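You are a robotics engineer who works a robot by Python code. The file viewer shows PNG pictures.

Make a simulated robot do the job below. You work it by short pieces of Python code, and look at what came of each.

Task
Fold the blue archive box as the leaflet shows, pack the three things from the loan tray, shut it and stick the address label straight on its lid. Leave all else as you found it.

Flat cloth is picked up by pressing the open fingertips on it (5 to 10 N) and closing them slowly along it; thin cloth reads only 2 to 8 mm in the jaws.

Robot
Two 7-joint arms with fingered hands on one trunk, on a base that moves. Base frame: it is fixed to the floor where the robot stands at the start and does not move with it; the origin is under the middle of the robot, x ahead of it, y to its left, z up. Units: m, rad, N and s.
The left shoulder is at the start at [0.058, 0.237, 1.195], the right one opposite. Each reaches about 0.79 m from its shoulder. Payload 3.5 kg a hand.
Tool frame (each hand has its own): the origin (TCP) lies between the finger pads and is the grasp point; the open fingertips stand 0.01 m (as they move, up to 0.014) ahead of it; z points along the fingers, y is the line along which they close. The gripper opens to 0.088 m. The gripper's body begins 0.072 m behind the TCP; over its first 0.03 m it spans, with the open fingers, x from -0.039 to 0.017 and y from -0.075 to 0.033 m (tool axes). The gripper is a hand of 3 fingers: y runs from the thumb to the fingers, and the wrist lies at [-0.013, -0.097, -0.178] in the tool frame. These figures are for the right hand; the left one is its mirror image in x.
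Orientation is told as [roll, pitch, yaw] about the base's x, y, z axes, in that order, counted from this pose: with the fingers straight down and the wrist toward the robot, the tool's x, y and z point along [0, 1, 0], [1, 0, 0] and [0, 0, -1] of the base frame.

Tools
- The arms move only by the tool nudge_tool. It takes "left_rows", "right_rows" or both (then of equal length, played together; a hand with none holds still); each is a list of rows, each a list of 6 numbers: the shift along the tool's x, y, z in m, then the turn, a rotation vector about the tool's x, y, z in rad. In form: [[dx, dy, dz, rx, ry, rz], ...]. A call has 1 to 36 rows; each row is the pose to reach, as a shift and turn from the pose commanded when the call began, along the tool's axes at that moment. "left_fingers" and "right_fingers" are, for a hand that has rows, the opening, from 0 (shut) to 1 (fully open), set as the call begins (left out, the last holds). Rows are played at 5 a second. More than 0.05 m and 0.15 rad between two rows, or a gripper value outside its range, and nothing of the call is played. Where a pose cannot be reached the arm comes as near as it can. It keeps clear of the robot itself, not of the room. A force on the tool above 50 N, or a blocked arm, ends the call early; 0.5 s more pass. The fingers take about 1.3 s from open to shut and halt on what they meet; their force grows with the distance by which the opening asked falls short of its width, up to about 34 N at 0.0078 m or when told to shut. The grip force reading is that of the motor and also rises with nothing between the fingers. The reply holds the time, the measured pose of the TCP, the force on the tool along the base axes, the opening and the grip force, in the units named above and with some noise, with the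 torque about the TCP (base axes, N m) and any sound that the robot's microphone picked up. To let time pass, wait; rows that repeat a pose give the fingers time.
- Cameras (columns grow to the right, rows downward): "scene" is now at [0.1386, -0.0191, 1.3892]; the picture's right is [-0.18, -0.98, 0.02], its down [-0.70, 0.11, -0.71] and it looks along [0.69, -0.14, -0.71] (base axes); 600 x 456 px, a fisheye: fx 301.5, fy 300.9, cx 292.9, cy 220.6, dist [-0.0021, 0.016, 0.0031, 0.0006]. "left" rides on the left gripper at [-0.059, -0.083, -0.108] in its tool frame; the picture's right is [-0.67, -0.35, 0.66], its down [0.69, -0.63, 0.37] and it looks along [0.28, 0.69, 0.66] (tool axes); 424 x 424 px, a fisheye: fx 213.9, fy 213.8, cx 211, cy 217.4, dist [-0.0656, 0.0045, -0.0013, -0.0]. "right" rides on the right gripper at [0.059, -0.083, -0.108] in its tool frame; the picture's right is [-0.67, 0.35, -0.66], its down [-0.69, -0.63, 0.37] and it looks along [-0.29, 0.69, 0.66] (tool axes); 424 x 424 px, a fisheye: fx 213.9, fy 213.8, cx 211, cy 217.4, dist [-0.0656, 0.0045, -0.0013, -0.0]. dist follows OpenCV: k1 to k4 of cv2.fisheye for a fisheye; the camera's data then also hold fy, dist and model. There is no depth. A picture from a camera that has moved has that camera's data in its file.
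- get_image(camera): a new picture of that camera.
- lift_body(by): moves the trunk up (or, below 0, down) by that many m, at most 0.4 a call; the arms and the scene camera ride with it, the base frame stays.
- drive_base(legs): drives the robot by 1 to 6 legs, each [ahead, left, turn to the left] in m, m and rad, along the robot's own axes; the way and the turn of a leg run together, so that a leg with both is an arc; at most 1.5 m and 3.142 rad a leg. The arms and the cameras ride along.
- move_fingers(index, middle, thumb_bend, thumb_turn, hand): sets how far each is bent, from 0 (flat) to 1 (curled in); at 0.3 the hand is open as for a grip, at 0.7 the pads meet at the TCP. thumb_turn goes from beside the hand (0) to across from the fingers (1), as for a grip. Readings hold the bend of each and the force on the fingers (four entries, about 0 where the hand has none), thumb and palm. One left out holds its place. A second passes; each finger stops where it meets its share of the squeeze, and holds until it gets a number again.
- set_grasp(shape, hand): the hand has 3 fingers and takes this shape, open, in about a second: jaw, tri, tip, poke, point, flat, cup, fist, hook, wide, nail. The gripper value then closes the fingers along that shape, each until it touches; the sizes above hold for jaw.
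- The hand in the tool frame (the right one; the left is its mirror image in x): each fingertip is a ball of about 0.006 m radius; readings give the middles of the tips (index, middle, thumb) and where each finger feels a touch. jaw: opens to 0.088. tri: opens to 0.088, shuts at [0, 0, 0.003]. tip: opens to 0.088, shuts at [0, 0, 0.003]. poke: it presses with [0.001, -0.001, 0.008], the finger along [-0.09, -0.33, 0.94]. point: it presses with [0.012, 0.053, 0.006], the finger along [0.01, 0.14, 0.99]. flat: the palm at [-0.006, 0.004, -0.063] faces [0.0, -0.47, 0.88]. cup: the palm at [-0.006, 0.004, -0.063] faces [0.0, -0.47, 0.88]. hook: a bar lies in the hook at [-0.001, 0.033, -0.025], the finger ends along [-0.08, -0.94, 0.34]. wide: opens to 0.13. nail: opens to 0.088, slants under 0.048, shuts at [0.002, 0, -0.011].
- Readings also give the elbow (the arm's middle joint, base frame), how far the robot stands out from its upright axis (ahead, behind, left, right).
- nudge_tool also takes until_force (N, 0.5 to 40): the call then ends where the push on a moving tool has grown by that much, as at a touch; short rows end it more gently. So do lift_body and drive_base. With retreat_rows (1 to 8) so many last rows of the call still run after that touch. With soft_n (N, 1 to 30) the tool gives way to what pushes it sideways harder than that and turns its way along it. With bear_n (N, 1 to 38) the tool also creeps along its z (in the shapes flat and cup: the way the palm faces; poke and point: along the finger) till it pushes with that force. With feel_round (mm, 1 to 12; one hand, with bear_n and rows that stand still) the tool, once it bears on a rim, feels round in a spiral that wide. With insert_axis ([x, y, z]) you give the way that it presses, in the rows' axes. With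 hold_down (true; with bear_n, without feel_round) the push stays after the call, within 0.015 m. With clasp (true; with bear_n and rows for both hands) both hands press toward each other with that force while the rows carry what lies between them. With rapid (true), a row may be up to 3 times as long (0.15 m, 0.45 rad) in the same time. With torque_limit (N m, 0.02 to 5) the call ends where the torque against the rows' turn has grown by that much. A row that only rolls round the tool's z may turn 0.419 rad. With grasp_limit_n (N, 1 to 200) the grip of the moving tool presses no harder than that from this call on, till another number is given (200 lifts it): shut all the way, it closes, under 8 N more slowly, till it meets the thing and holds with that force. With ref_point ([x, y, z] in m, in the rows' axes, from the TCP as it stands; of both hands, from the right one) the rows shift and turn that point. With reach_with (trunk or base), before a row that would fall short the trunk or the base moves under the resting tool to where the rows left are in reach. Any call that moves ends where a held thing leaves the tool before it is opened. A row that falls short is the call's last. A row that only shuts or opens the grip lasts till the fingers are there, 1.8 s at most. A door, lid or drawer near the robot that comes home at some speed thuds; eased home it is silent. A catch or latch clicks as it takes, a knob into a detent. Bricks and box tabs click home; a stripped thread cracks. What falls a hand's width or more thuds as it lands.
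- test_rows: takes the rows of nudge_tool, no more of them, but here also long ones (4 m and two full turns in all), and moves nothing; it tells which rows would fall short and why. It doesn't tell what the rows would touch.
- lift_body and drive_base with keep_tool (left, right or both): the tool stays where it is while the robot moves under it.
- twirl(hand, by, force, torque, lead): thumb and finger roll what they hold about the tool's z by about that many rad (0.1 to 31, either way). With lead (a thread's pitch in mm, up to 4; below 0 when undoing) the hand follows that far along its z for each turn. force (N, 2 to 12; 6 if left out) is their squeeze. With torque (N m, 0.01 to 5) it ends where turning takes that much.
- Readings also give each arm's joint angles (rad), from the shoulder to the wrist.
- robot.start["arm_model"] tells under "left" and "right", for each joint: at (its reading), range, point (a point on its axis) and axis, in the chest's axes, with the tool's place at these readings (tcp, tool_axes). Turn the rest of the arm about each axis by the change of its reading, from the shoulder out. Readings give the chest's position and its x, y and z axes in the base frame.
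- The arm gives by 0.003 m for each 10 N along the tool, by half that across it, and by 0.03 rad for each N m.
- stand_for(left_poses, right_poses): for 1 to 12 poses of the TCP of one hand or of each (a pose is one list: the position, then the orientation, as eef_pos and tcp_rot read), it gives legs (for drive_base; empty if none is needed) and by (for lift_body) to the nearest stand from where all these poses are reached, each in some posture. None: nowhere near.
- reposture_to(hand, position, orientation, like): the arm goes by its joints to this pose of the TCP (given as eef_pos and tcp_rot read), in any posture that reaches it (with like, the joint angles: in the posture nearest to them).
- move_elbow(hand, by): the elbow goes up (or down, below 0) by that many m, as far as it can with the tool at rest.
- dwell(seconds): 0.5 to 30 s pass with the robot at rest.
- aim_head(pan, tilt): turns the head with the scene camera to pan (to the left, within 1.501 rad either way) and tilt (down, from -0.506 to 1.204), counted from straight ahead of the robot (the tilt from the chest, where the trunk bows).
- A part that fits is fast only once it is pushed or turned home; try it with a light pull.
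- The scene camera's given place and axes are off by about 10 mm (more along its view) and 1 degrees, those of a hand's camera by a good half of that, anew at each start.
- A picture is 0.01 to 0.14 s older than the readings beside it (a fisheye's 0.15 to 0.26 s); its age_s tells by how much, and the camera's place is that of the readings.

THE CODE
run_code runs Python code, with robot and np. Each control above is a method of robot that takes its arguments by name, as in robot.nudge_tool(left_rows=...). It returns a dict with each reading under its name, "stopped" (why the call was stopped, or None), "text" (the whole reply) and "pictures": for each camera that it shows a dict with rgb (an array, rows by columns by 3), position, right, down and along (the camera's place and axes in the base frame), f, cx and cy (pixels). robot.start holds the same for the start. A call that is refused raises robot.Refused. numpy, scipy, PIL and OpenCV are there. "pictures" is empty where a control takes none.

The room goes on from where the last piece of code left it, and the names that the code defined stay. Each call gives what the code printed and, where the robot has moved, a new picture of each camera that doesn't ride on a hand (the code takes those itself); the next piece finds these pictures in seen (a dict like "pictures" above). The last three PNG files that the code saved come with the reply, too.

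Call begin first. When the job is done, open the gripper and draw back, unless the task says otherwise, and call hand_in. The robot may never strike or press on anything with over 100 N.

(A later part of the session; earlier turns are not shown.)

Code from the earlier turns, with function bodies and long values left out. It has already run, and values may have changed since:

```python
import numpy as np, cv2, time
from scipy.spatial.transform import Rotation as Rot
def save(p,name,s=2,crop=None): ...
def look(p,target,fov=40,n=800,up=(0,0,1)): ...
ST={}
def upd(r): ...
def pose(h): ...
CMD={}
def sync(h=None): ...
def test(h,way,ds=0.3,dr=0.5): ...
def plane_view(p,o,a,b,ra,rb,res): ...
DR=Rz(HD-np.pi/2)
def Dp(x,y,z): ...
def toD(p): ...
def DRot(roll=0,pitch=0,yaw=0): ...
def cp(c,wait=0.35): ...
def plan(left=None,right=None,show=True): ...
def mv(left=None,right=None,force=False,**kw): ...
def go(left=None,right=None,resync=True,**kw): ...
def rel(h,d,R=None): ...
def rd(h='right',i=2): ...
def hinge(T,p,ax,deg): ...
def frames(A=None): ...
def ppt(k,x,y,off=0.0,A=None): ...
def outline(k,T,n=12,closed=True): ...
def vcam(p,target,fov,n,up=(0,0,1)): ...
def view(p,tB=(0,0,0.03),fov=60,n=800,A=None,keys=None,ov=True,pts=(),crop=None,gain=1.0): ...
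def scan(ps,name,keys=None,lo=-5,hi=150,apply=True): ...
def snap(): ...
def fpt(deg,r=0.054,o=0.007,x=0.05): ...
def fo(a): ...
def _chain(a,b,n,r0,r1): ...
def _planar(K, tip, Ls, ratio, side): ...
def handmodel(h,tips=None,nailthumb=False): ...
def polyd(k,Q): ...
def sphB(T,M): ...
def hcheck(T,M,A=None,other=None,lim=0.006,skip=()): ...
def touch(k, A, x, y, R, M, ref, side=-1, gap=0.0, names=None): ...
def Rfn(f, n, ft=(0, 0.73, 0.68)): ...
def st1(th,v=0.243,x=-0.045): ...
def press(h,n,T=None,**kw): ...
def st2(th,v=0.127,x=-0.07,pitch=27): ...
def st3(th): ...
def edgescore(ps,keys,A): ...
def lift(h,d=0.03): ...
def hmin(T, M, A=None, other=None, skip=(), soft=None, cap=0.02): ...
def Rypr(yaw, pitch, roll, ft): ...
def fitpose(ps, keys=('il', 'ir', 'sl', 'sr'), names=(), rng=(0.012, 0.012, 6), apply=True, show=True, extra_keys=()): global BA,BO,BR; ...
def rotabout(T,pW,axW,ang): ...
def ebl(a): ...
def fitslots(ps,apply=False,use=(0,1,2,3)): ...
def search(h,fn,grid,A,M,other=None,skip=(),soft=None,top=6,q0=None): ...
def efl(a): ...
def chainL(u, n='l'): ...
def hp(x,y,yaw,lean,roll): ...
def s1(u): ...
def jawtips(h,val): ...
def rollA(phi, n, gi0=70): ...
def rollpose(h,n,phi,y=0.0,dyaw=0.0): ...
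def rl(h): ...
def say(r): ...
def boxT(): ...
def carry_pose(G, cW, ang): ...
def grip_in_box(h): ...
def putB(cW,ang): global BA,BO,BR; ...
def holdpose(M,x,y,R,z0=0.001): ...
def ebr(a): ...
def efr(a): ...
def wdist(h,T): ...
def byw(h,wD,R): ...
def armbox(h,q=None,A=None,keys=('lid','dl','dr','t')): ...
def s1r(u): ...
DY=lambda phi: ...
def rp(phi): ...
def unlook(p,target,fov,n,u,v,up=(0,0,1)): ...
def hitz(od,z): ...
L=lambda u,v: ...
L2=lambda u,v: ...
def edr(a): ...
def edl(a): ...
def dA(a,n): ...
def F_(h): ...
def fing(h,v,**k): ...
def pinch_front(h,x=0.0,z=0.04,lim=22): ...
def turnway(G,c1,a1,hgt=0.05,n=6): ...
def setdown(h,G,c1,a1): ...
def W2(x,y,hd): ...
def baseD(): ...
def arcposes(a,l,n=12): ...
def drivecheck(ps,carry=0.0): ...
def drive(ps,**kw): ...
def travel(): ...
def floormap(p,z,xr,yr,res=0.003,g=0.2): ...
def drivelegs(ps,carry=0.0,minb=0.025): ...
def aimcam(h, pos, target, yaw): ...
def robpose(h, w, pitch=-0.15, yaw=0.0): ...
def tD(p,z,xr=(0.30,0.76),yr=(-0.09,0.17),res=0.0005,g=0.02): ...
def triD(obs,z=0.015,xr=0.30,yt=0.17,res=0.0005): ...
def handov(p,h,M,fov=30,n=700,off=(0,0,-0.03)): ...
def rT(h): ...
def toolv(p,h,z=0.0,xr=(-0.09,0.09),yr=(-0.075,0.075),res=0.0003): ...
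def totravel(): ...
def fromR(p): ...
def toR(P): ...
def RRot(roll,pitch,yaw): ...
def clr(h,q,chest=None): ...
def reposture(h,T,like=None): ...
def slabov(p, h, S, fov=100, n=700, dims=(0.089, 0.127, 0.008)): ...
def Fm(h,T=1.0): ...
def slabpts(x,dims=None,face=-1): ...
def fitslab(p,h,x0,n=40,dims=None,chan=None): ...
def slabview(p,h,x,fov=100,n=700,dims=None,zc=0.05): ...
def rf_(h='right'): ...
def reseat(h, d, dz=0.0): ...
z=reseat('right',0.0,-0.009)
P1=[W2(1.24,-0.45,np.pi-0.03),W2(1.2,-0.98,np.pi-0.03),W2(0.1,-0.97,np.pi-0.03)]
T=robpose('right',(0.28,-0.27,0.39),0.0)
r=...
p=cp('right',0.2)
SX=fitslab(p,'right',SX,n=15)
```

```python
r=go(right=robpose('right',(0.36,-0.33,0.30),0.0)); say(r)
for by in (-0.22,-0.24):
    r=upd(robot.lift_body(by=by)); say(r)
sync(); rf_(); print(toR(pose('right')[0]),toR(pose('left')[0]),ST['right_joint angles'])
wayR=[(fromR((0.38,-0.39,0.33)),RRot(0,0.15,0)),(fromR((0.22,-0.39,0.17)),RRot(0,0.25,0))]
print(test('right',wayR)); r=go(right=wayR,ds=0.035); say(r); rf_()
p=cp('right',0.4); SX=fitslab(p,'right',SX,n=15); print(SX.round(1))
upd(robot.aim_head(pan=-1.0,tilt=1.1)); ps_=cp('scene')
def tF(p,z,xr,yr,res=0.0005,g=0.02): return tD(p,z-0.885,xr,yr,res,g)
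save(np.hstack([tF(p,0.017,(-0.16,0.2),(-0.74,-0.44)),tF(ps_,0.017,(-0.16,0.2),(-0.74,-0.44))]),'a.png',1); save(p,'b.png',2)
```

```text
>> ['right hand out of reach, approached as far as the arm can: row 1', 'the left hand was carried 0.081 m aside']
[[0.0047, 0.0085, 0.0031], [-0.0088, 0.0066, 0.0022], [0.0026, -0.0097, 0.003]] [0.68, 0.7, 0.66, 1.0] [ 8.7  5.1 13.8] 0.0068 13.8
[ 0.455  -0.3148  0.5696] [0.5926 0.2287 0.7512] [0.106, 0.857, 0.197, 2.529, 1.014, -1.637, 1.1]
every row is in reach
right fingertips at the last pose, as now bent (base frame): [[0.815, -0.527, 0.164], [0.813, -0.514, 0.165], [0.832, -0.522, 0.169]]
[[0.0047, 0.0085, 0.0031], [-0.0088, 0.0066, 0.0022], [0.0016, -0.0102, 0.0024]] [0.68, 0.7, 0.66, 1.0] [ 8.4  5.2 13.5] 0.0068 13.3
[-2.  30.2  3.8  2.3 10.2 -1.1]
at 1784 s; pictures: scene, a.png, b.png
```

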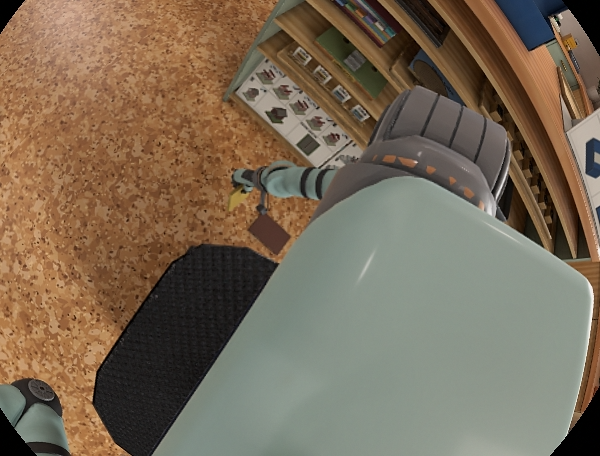

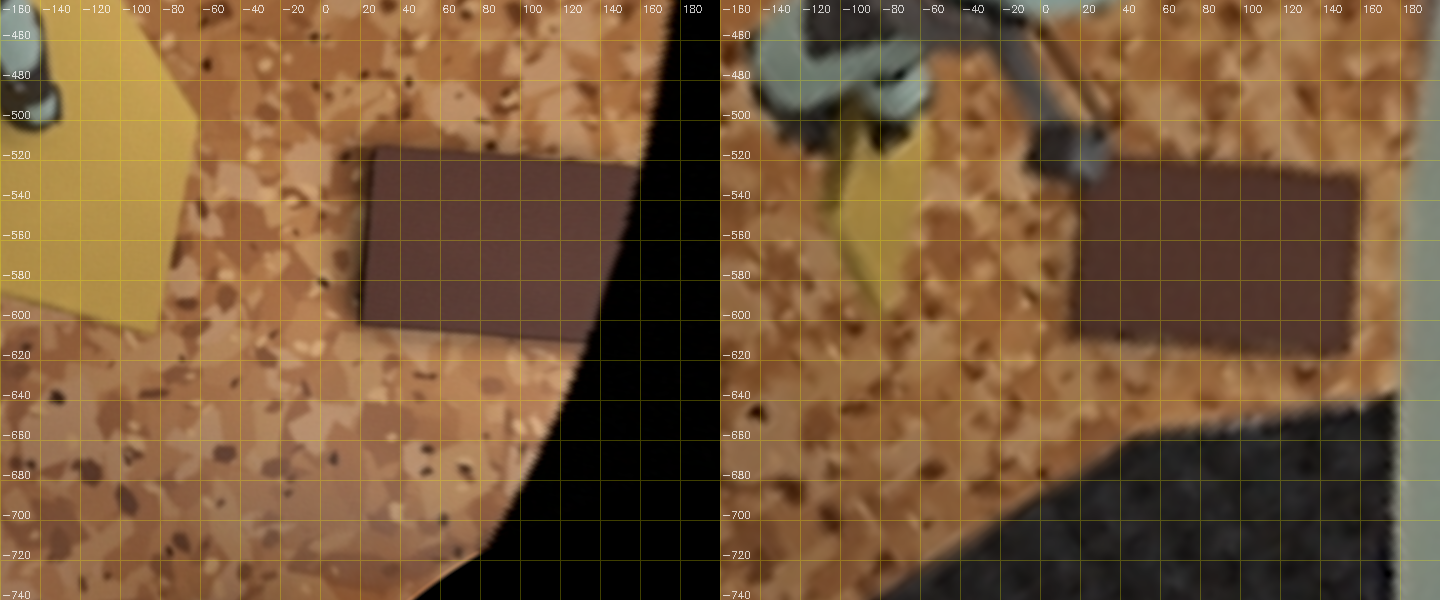

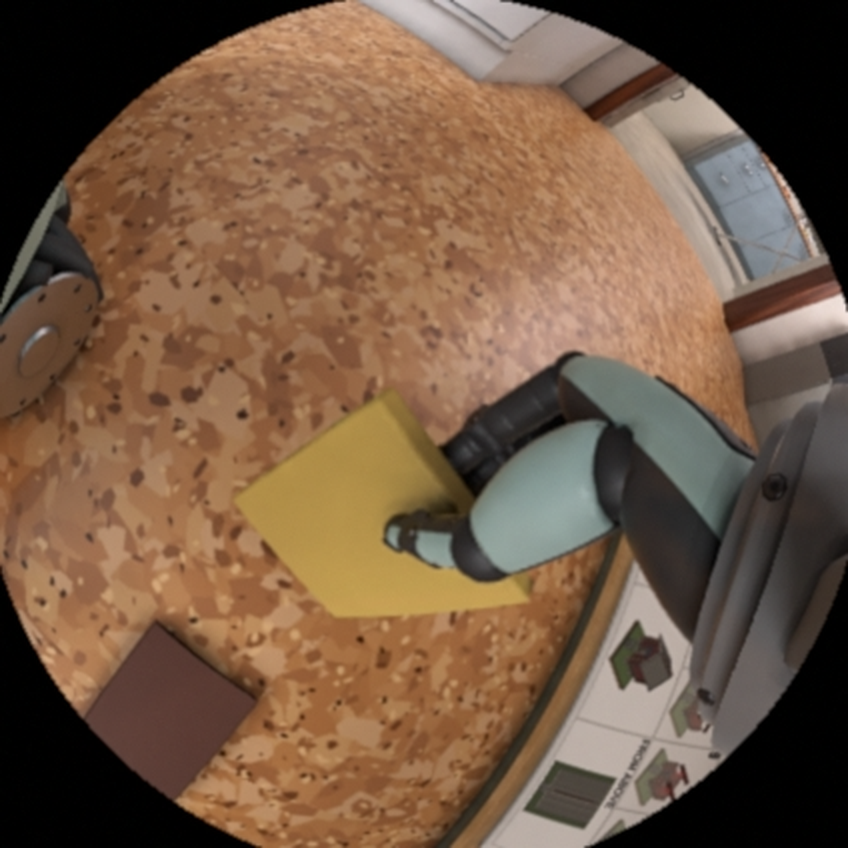

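```python
src='''
def slabT(pD,yaw,incl,x=None):
    # hand pose that puts the middle of the slab's leading lower edge at pD (desk x,y; z over the floor); yaw as DRot (the push goes along the tool's -y)
    x=SX if x is None else x; Q=slabpts(x); o=(Q[2]+Q[3])/2; Rs=Rot.from_euler('xyz',np.radians(x[2:5])).as_matrix()
    R=DRot(0,incl,yaw)@Rs.T; return (Dp(pD[0],pD[1],pD[2]-0.885)-R@o,R)
def slabW(x=None):
    P,R=pose('right'); Q=slabpts(SX if x is None else x)@R.T+P; return np.array([toD(q)+[0,0,0.885] for q in Q[2:]])
def finddiary(p,c0,z=0.017,span=0.14,dims=(0.138,0.088)):
    res=0.001; xr=(c0[0]-span,c0[0]+span); yr=(c0[1]-span,c0[1]+span)
    im=plane_view(p,Dp(0,0,z-0.885),DR[:,0],DR[:,1],xr,yr,res).astype(np.float32); im=cv2.GaussianBlur(im,(0,0),1.0)
    r,g,b=im[...,0],im[...,1],im[...,2]; m=((b/(g+1)>0.78)&(r/(g+1)>1.25)&(r<150)&(r>35)).astype(np.uint8)
    m=cv2.morphologyEx(m,cv2.MORPH_OPEN,np.ones((7,7),np.uint8)); n,lab,stt,cen=cv2.connectedComponentsWithStats(m); k=1+np.argmax(stt[1:,4]); pts=np.argwhere(lab==k)[:,::-1].astype(np.float32)
    (u,v),(w,h),a=cv2.minAreaRect(pts); box=cv2.boxPoints(((u,v),(w,h),a)); C_=np.c_[xr[0]+box[:,0]*res,yr[1]-box[:,1]*res]
    o=im.astype(np.uint8).copy(); cv2.polylines(o,[box.astype(np.int32)],True,(0,255,0),1)
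    return C_,o
'''
open('h34.py','w').write(src); exec(src)
print(drivecheck([W2(0.18,-0.915,np.pi-0.035)]))
drive([W2(0.18,-0.915,np.pi-0.035)])
p=cp('right',0.3); SX=fitslab(p,'right',SX,n=15); print(SX.round(1))
T1=slabT((0.005,-0.555,0.035),np.pi/2-0.08,0.26); T2=slabT((0.005,-0.555,0.008),np.pi/2-0.08,0.26); print(toR(T2[0]),test('right',[T1,T2]))
r=go(right=T1,ds=0.02); r=go(right=T2,ds=0.005,until_force=2.5,resync=False); say(r)
p=cp('right',0.4); SX=fitslab(p,'right',SX,n=15); print(SX.round(1),slabW()); rf_()
save(np.hstack([slabview(p,'right',SX,120),look(p,Dp(0.02,-0.555,-0.875),70,700)]),'a.png',1)
```

```text
[{'leaflet': 0.332, 'holder': 0.44, 'box': 0.365, 'base': 0.3}]
base D [ 0.175 -0.918 -3.17 ] None
[-1.9 30.9  3.4  2.6 11.  -1.3]
[ 0.211  -0.3568  0.1025] every row is in reach
right fingertips at the last pose, as now bent (base frame): [[0.885, -0.497, 0.097], [0.882, -0.485, 0.099], [0.9, -0.489, 0.102]]
STOP: stopped in row 6 (right hand): the force on the tool changed by as much as was asked; the commanded pose now lies on the row's line, as far along as the tool got | right joints allow a turn about the tool's z of: [0.698, -0.524] / stopped in row 6 (right hand): the force on the tool changed by as much as was asked; the commanded pose now lies on the row's line, as far along as the tool got
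   >> ["stopped in row 6 (right hand): the force on the tool changed by as much as was asked; the commanded pose now lies on the row's line, as far along as the tool got"]
[-2.1 29.6  5.4  2.8 11.5 -1.5] [[ 0.0034 -0.5982  0.013 ]
 [ 0.0113 -0.5096  0.013 ]]
[[0.005, 0.0094, 0.0045], [-0.0082, 0.007, 0.0025], [0.0038, -0.0101, 0.0017]] [0.67, 0.7, 0.67, 1.0] [5.9 3.5 9.4] 0.0057 9.3
at 1794 s; pictures: scene, a.png
```

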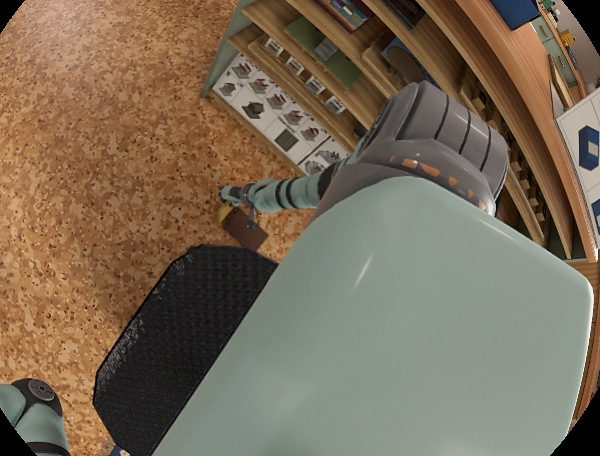

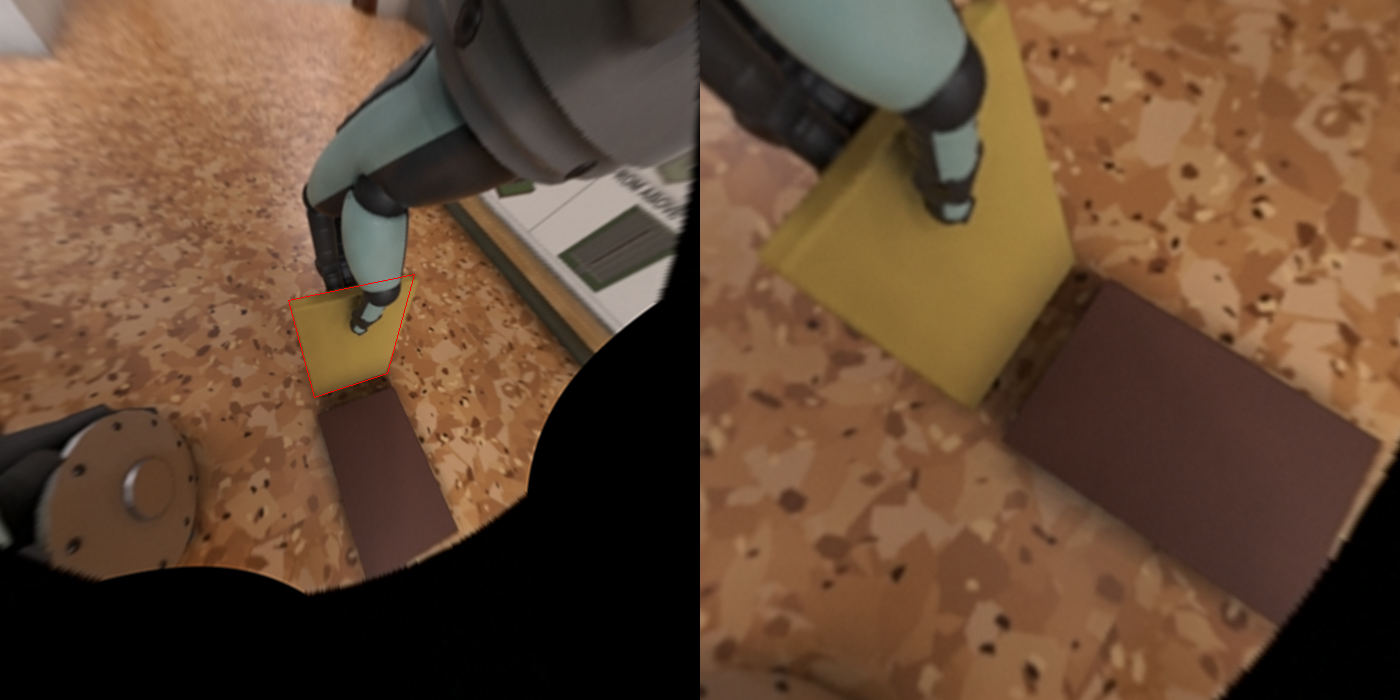

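```python
s=open('h32.py').read().replace("Q=slabpts(x,dims); tot=0","Q=slabpts(x,dims); Q=np.vstack([Q,slabpts(x,dims,1)]); tot=0").replace("(1,0,0.03,0.4))","(5,4,0.03,0.35))").replace("((1,2,0.03,0.97),","((5,6,0.03,0.97),")
open('h32.py','w').write(s); exec(s)
SX=fitslab(p,'right',SX+[0,-5,0,0,0,0],n=15); print(SX.round(1),slabW())
r=fing('right',0.0,hold=3,grasp_limit_n=16); rf_()
F0=Fm('right',1.0)
for i in range(5):
    r=go(right=(CMD['right'][0]+[0,0,-0.002],None),resync=False,ds=0.002); say(r); F=Fm('right',0.6)-F0; print(round(pose('right')[0][2],4),(DR.T@F).round(1))
    if F[2]>1.8: break
p=cp('right',0.2); SX=fitslab(p,'right',SX,n=15); print(SX.round(1),slabW()); save(slabview(p,'right',SX,80,900),'a.png',1)
```

```text
[-2.  24.8  3.6  2.3 12.1 -2.1] [[ 0.002  -0.5972  0.007 ]
 [ 0.0106 -0.5086  0.008 ]]
[[0.006, 0.0088, 0.0035], [-0.0082, 0.007, 0.0025], [0.0038, -0.0101, 0.0017]] [0.68, 0.7, 0.66, 1.0] [10.4  5.7 15.9] 0.0061 16.0
0.1072 [ 0.2 -0.9  1.6]
0.1063 [-1.6 -2.7  7.8]
[-0.9 26.   4.4  2.3 11.1 -1.2] [[ 0.0031 -0.5974  0.0072]
 [ 0.0101 -0.5087  0.008 ]]
at 1800 s; pictures: scene, a.png
```

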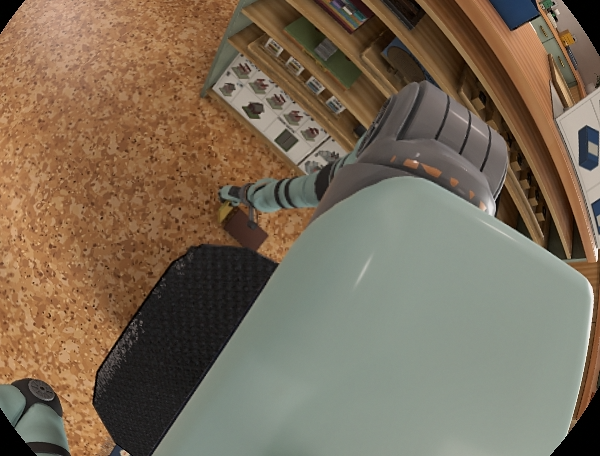

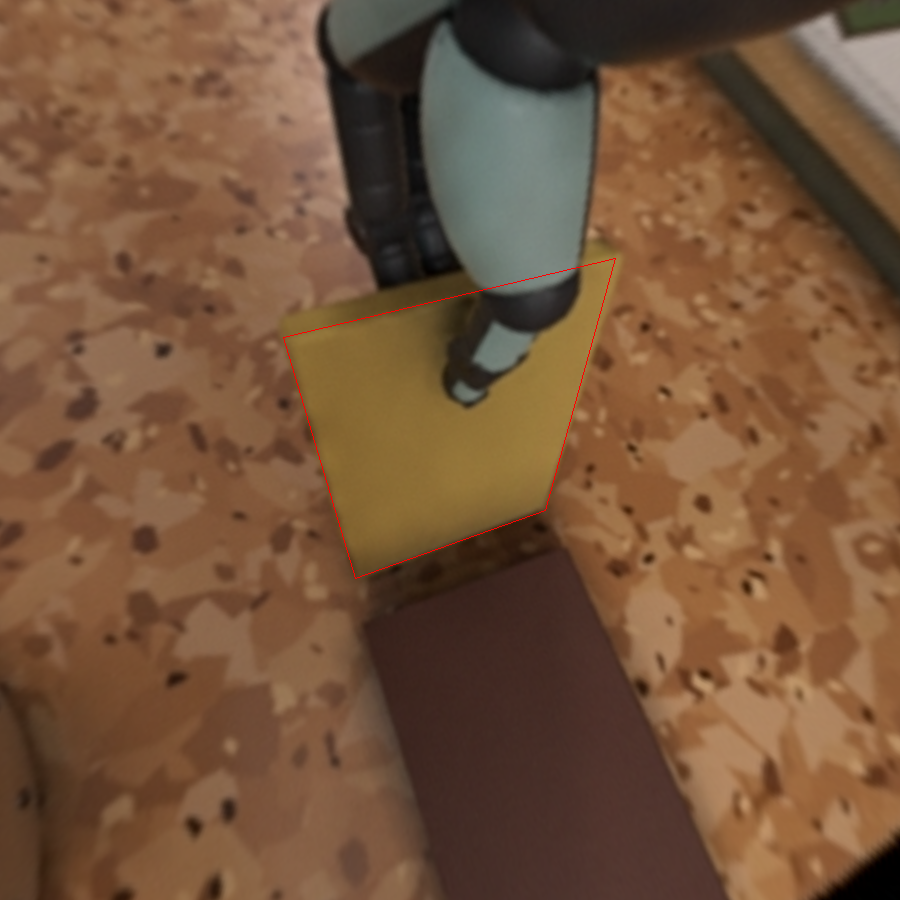

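```python
ZF=0.0075
r=go(right=slabT((0.012,-0.555,ZF+0.0045),np.pi/2-0.06,0.3),ds=0.004,resync=False,hold=1); say(r); print(slabW(),toR(pose('right')[0]))
r=upd(robot.drive_base(legs=[[-0.2,0,0]],until_force=8)); say(r); sync(); print(baseD(),r['stopped']); rf_()
p=cp('right',0.3); SX=fitslab(p,'right',SX,n=15); print(SX.round(1),slabW())
save(np.hstack([slabview(p,'right',SX,110),tF(p,0.02,(0.1,0.45),(-0.72,-0.37))]),'a.png',1)
```

```text
[[ 0.0108 -0.5988  0.0127]
 [ 0.0163 -0.51    0.0128]] [ 0.2069 -0.3584  0.1109]
[ 0.37  -0.927 -3.167] None
[[0.0048, 0.0087, 0.0044], [-0.0086, 0.0057, 0.0017], [0.0031, -0.0102, 0.0039]] [0.68, 0.7, 0.67, 0.99] [11.1  5.2 15.8] 0.0045 16.1
[-0.8 24.1 -3.2  2.9 12.1 -1.9] [[ 0.1924 -0.6052  0.0091]
 [ 0.1996 -0.5165  0.0085]]
at 1808 s; pictures: scene, a.png
```

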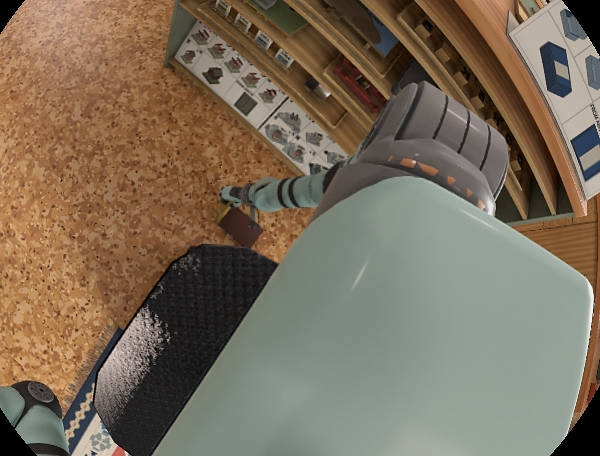

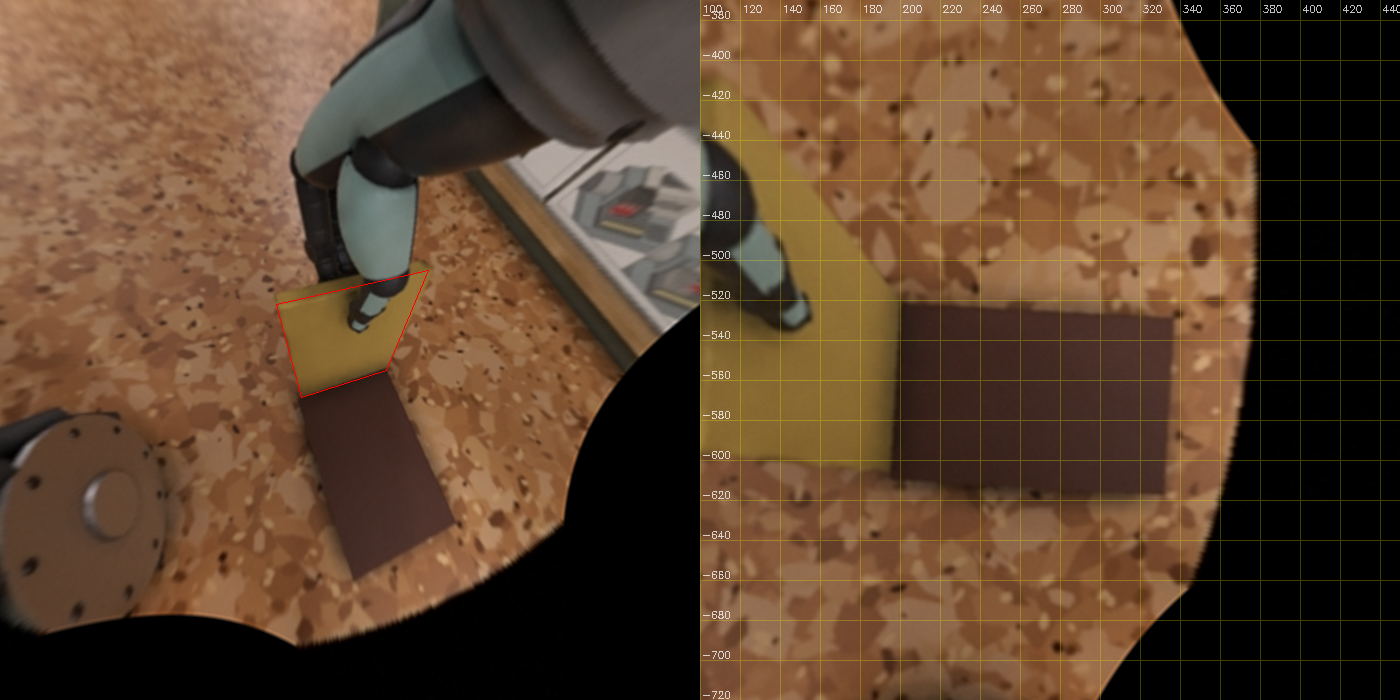

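```python
go(right=(CMD['right'][0]+[0,0,0.002],None),resync=False,ds=0.002)
for d in (0.28,0.28):
    r=upd(robot.drive_base(legs=[[-d,0,0]],until_force=8)); say(r); sync(); print(baseD(),r['stopped']); rf_()
    p=cp('right',0.3); SX=fitslab(p,'right',SX,n=15); s_=slabW(); print(SX.round(1),s_.round(3).tolist())
    C_,o=finddiary(p,s_.mean(0)[:2]+[0.07,0],0.02); print(C_.round(3).tolist())
    if r['stopped'] or abs(C_.mean(0)[1]-s_.mean(0)[1])>0.02: break
save(np.hstack([slabview(p,'right',SX,120),tF(p,0.02,(s_[0,0]-0.1,s_[0,0]+0.25),(-0.72,-0.37))]),'a.png',1)
```

```text
[ 0.649 -0.933 -3.173] None
[[0.0072, 0.0078, 0.0027], [-0.0087, 0.0058, 0.0014], [0.0039, -0.0099, 0.0017]] [0.68, 0.7, 0.66, 1.0] [12.2  5.2 16.8] 0.005 15.8
[-0.9 24.1 -2.7  5.2  7.2 -1.9] [[0.478, -0.618, 0.014], [0.479, -0.529, 0.008]]
[[0.47, -0.538], [0.616, -0.535], [0.618, -0.633], [0.472, -0.637]]
[ 0.934 -0.94  -3.167] None
[[0.0059, 0.0077, 0.0031], [-0.0087, 0.0058, 0.0014], [0.0036, -0.0112, 0.0019]] [0.68, 0.7, 0.66, 1.0] [11.8  5.3 16.7] 0.0051 16.4
[-2.2 24.  -2.8  3.9 11.8 -1.9] [[0.755, -0.622, 0.011], [0.762, -0.533, 0.009]]
[[0.746, -0.554], [0.894, -0.547], [0.898, -0.633], [0.751, -0.64]]
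at 1825 s; pictures: scene, a.png
```

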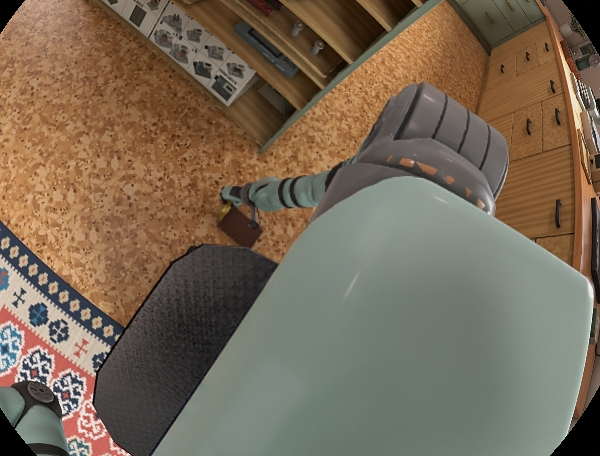

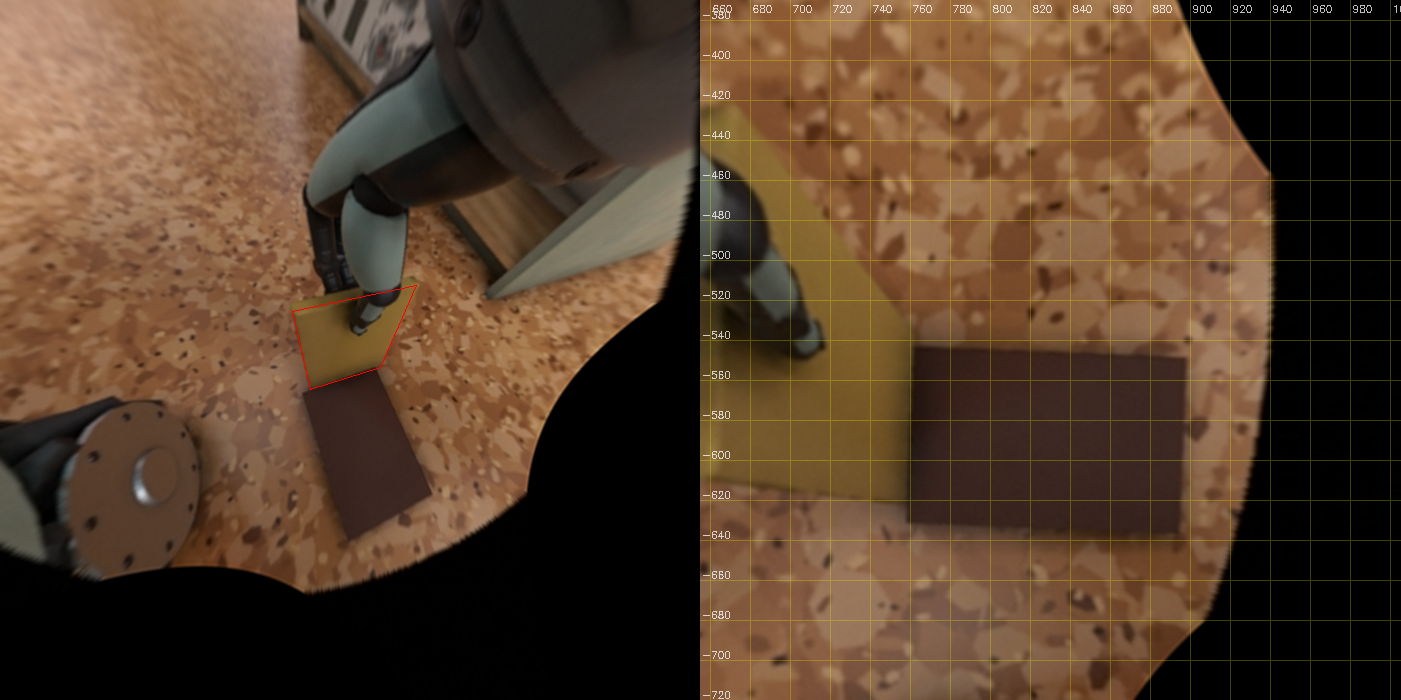

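```python
save(np.hstack([tF(p,0.003,(0.6,0.85),(-0.42,-0.17),0.0004,0.01),tF(cp('scene'),0.003,(0.6,0.85),(-0.42,-0.17),0.0004,0.01)]),'a.png',1)
print(ST['right_joint angles'])
P,R=pose('right'); r=go(right=[(P+DR@np.array([-0.025,0,0.004]),R),(P+DR@np.array([-0.025,0,0.06]),R)],ds=0.015); rf_()
drive([W2(1.01,-0.985,np.pi-0.035)])
SXu=SX.copy(); SXu[2]=3
w=[slabT((0.83,-0.64,0.07),np.pi*0.75,0.3,SXu),slabT((0.828,-0.655,0.06),np.pi-0.04,0.3,SXu),slabT((0.828,-0.655,0.013),np.pi-0.04,0.3,SXu)]
print(test('right',w,0.05,0.2),[toR(x[0]).round(3) for x in w]); plan(right=w)
```

```text
[0.19, 0.473, -0.527, 0.759, 0.374, 0.169, 0.117]
[[0.0059, 0.0077, 0.0031], [-0.0087, 0.0058, 0.0014], [0.0025, -0.0104, 0.0019]] [0.68, 0.7, 0.66, 1.0] [11.4  5.5 16.9] 0.0051 16.0
base D [ 1.009 -0.983 -3.177] None
every row is in reach
right fingertips at the last pose, as now bent (base frame): [[1.76, -0.403, 0.108], [1.745, -0.407, 0.11], [1.75, -0.388, 0.114]] [array([ 0.214, -0.308,  0.17 ]), array([ 0.19 , -0.285,  0.16 ]), array([ 0.19 , -0.285,  0.113])]
right {'ik': 0.0, 'leaflet': 0.31, 'holder': 1.051, 'table': 0.184} q [ 0.66  0.62 -1.73  0.84  0.25  0.14 -0.22] elbow [ 0.82 -0.45 -0.29]
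arm-arm 0.566
at 1831 s; pictures: scene, a.png
```

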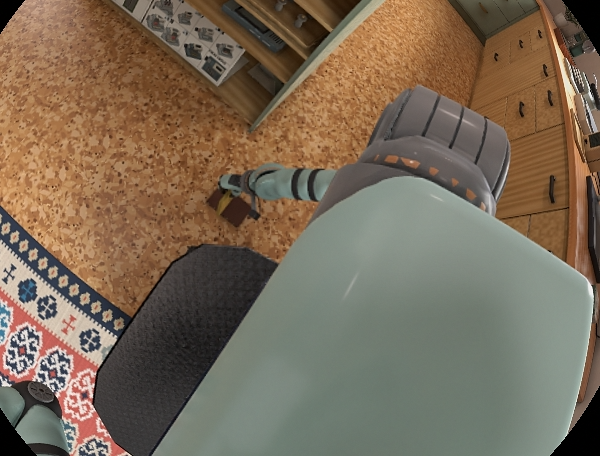

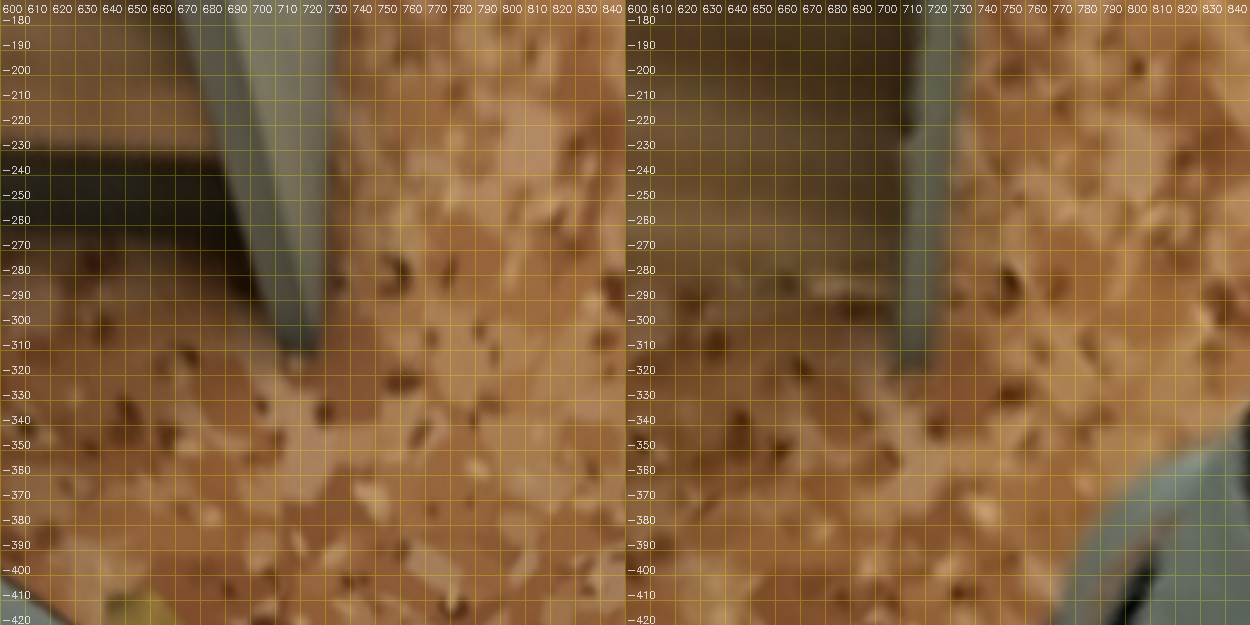

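```python
r=go(right=w[:2],ds=0.03,dr=0.12); say(r); rf_()
p=cp('right',0.3); SX=fitslab(p,'right',SXu,n=15); print(SX.round(1),slabW().round(3).tolist())
r=go(right=slabT((0.827,-0.65,ZF+0.007),np.pi-0.04,0.3),ds=0.008,until_force=3,resync=False); say(r)
def clrshift(h,d):
    c=(np.array(ST['chest position'])+DR@np.array([d[0],d[1],0]),np.array(ST['chest axes']).T); return round(float(clr(h,ST[h+'_joint angles'],c)['table']),3)
print(ST['right_joint angles'],toD(np.array(ST['right_elbow'])),[clrshift('right',(0.01*k/3,0.1*k)) for k in range(4)])
p=cp('right',0.3); SX=fitslab(p,'right',SX,n=15); print(SX.round(1),slabW().round(3).tolist())
save(np.hstack([slabview(p,'right',SX,120),tF(p,0.02,(0.65,1.0),(-0.72,-0.37))]),'a.png',1)
```

```text
[[0.0087, 0.0059, 0.0027], [-0.0081, 0.0087, 0.0027], [0.002, -0.012, 0.0023]] [0.69, 0.69, 0.65, 1.0] [10.8  6.8 17.3] 0.006 16.1
[-0.5 23.1  2.5  7.4 -2.4 -1.5] [[0.876, -0.643, 0.066], [0.789, -0.66, 0.055]]
[0.4, 0.623, -1.204, 0.887, 0.098, 0.126, -0.358] [ 0.8718 -0.5941 -0.2901] [0.243, 0.159, 0.095, 0.068]
[ 0.5 21.6  1.3  7.5  7.9 -1.4] [[0.872, -0.662, 0.011], [0.785, -0.644, 0.014]]
at 1841 s; pictures: scene, a.png
```

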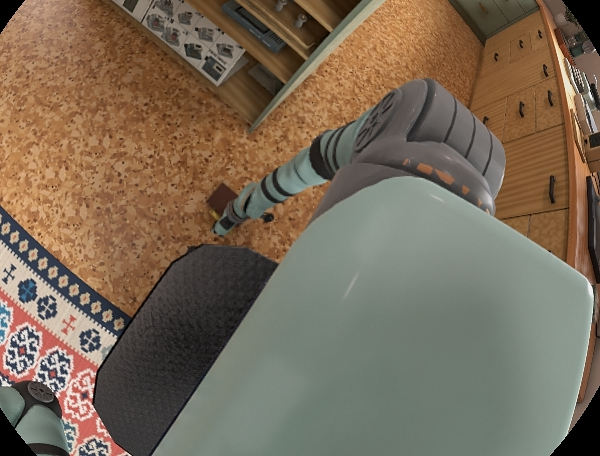

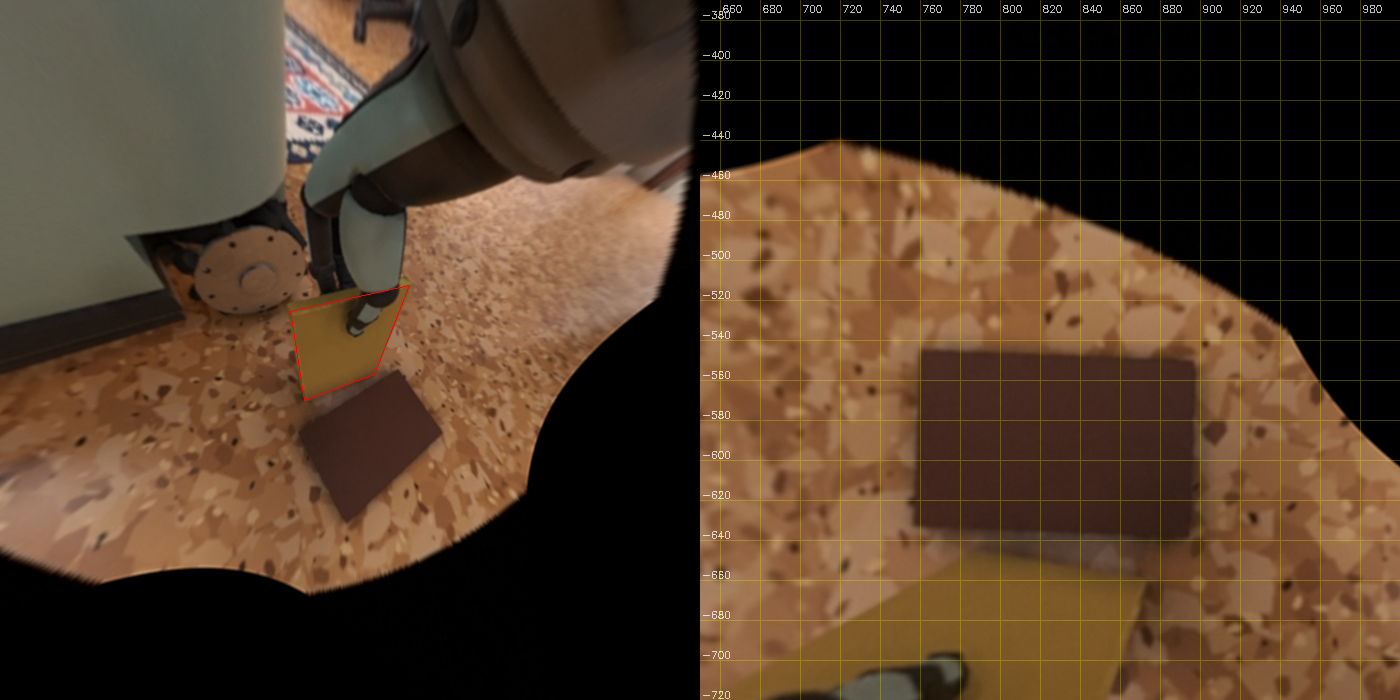

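```python
SXm=SX.copy(); SXm[4]=6
r=go(right=slabT((0.827,-0.643,ZF+0.0065),np.pi-0.04,0.3,SXm),ds=0.004,resync=False)
for k in range(2):
    d=0.16 if k==0 else -0.313-cy+0.003
    r=upd(robot.drive_base(legs=[[0,-d,0]],until_force=8)); say(r); sync(); print(baseD(),r['stopped']); rf_()
    p=cp('right',0.3); SX=fitslab(p,'right',SX,n=15); s_=slabW(); print(SX.round(1),s_.round(3).tolist(),clr('right',ST['right_joint angles'])['table'])
    cy=s_.mean(0)[1]+0.044; print('cy',cy)
    if r['stopped']: break
save(np.hstack([slabview(p,'right',SX,120),tF(p,0.02,(0.65,1.0),(-0.5,-0.15))]),'a.png',1)
```

```text
[ 1.016 -0.825 -3.17 ] None
[[0.0088, 0.0063, 0.0031], [-0.0082, 0.007, 0.0016], [0.005, -0.0113, 0.0018]] [0.68, 0.7, 0.65, 0.98] [13.1  4.6 17.1] 0.0053 16.1
[ 1.4 20.2 -1.4  7.   3.8 -1. ] [[0.875, -0.487, 0.012], [0.786, -0.487, 0.012]] 0.09538437801409073
cy -0.4433494957655791
[ 1.021 -0.693 -3.175] None
[[0.0088, 0.0063, 0.0031], [-0.0082, 0.007, 0.0016], [0.005, -0.0113, 0.0018]] [0.68, 0.7, 0.65, 0.98] [13.2  4.8 17.2] 0.006 16.7
[ 0.9 22.1 -1.6  7.9  4.4 -1.6] [[0.882, -0.354, 0.014], [0.793, -0.353, 0.013]] 0.05256538570529205
cy -0.3092861304875499
at 1859 s; pictures: scene, a.png
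```

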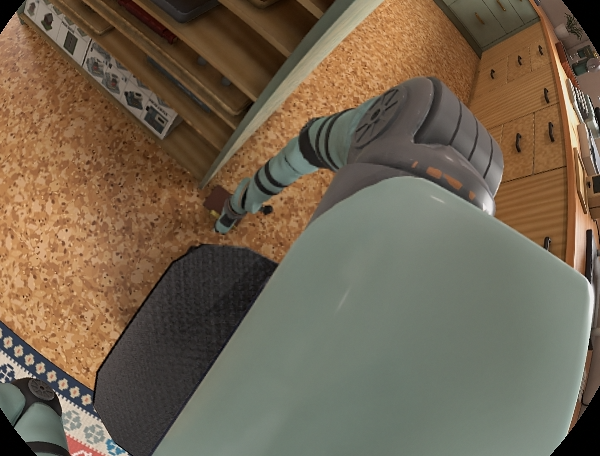

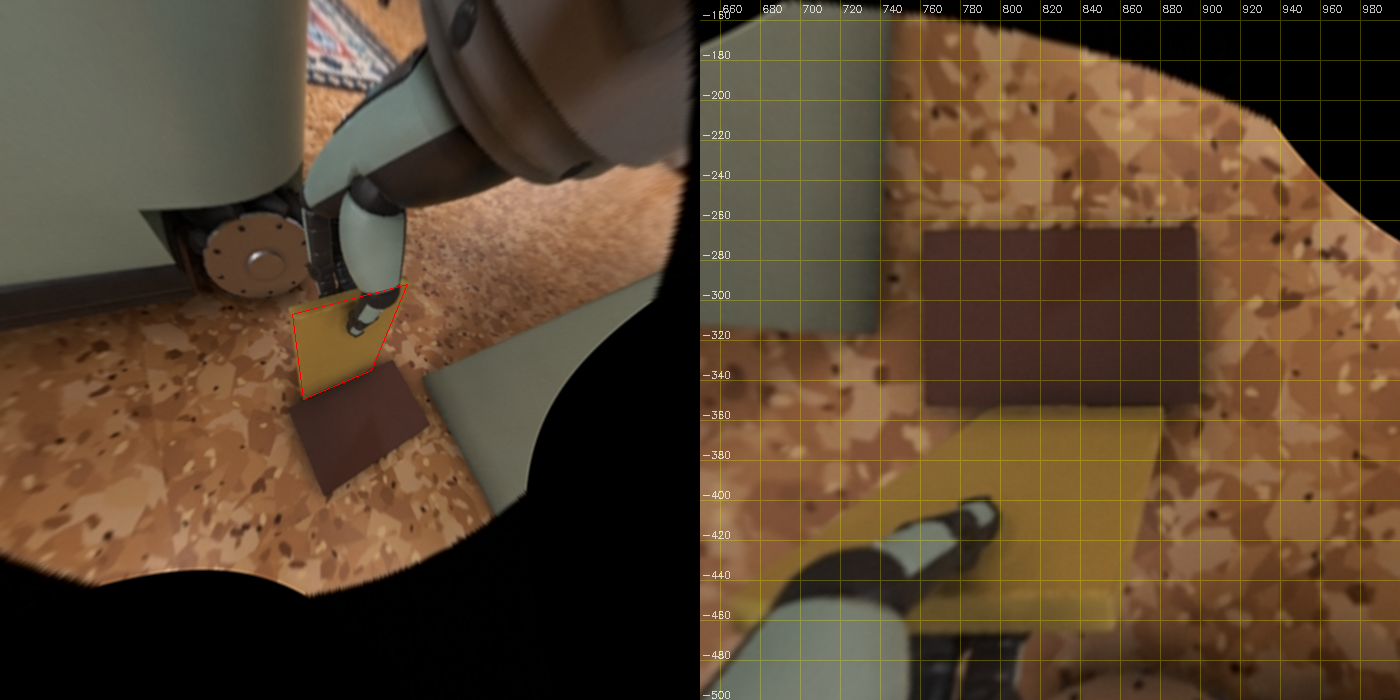

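```python
P,R=pose('right'); r=go(right=[(P+DR@np.array([0,-0.015,0.004]),R),(P+DR@np.array([0,-0.015,0.06]),R)],ds=0.015)
drive([W2(1.11,-0.655,np.pi-0.035)])
Y3=1.5*np.pi-0.04
w=[(Dp(0.94,-0.33,0.175-0.885),DRot(0,0.3,1.25*np.pi)),(Dp(0.955,-0.315,0.16-0.885),DRot(0,0.17,Y3))]
print(test('right',w+[(Dp(0.955,-0.315,0.104-0.885),DRot(0,0.17,Y3))],0.05,0.2)); plan(right=w)
r=go(right=w,ds=0.03,dr=0.12); say(r); rf_(); print(ST['right_joint angles'])
p=cp('right',0.3); SX=fitslab(p,'right',SX,n=15); print(SX.round(1),slabW().round(3).tolist()); save(slabview(p,'right',SX,120),'a.png',1)
```

```text
base D [ 1.107 -0.653 -3.174] None
every row is in reach
right fingertips at the last pose, as now bent (base frame): [[1.778, 0.006, 0.1], [1.782, -0.01, 0.101], [1.762, -0.001, 0.104]]
right {'ik': 0.0, 'leaflet': 0.152, 'holder': 0.992, 'table': -0.002} q [ 1.09  0.56 -2.53  1.16  1.48 -0.15 -1.89] elbow [ 0.8  -0.15 -0.26]
arm-arm 0.51
[[0.0088, 0.0063, 0.0031], [-0.0079, 0.0051, 0.0019], [0.0066, -0.0108, 0.0013]] [0.69, 0.7, 0.65, 0.98] [12.2  4.1 16.2] 0.006 16.0
[0.513, 0.78, -1.311, 1.192, 1.208, -0.883, -2.21]
[ 0.7 20.2  2.6  6.   6.7 -1. ] [[0.938, -0.258, 0.058], [0.922, -0.345, 0.05]]
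at 1869 s; pictures: scene, a.png
```

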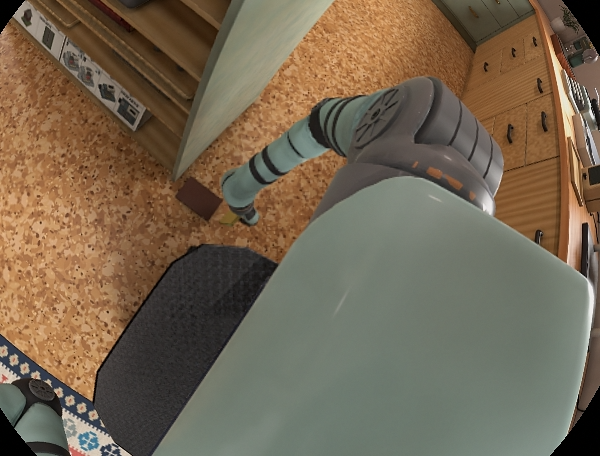

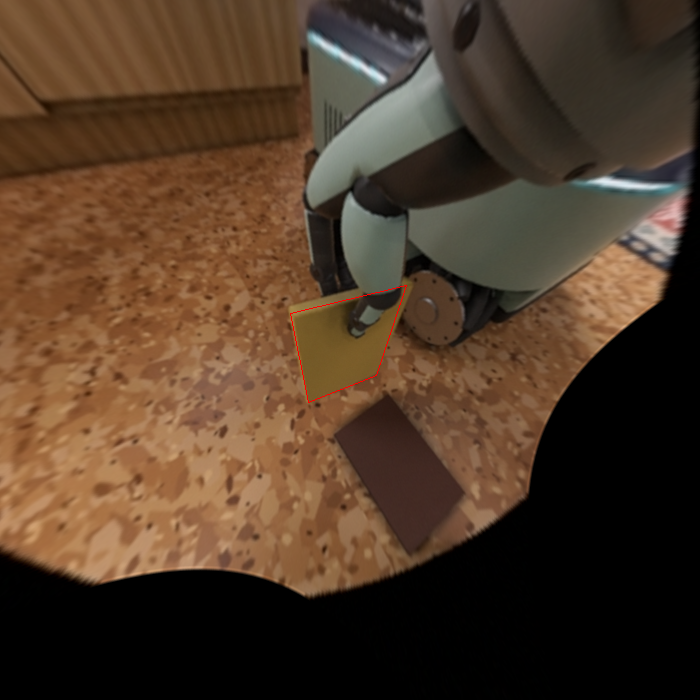

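```python
print(clr('right',ST['right_joint angles']),toD(np.array(ST['right_elbow'])))
go(right=(CMD['right'][0]+[0,0,-0.038],None),resync=False,ds=0.01)
r=go(right=(CMD['right'][0]+[0,0,-0.02],None),resync=False,ds=0.002,until_force=2.5,quiet=True); print(pose('right')[0][2],r['stopped'])
fing('right',0.13,hold=3); rf_()
P,R=CMD['right']; r=go(right=(np.r_[P[:2],0.1055],R),resync=False,ds=0.003,hold=1); say(r); print(pose('right')[0][2])
p=cp('right',0.2); SX=fitslab(p,'right',[0,26,4,0,3,0],n=25); print(SX.round(1),slabW().round(3).tolist()); a=slabview(p,'right',SX,100)
fing('right',0.0,hold=5,grasp_limit_n=20); rf_()
go(right=(CMD['right'][0]+[0,0,0.008],None),resync=False,ds=0.004)
p=cp('right',0.2); SX=fitslab(p,'right',SX,n=25); print(SX.round(1),slabW().round(3).tolist()); save(np.hstack([a,slabview(p,'right',SX,100)]),'a.png',1)
```

```text
{'leaflet': np.float64(0.1935826141849309), 'holder': np.float64(1.1171842998169468), 'table': np.float64(0.10382093249129559)} [ 0.9299 -0.2231 -0.2705]
0.1125 stopped in row 6 (right hand): the force on the tool changed by as much as was asked; the commanded pose now lies on the row's line, as far along as the tool got
[[0.0101, 0.0101, 0.004], [-0.0073, 0.0089, 0.0028], [0.0048, -0.015, 0.0018]] [0.66, 0.68, 0.63, 0.98] [0.2 0.  0.1] 0.0116 0.1
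0.1054
[ 6.2 20.2  3.1  1.5  5.7 -0. ] [[0.936, -0.26, -0.0], [0.923, -0.348, -0.001]]
[[0.0069, 0.0058, 0.0039], [-0.0096, 0.0066, 0.0026], [0.0011, -0.011, 0.002]] [0.69, 0.7, 0.65, 1.0] [13.6  6.8 20.3] 0.0036 20.4
[ 8.6 26.2  4.3  0.1  0.3 -1.8] [[0.926, -0.259, 0.013], [0.922, -0.348, 0.013]]
at 1881 s; pictures: scene, a.png
```

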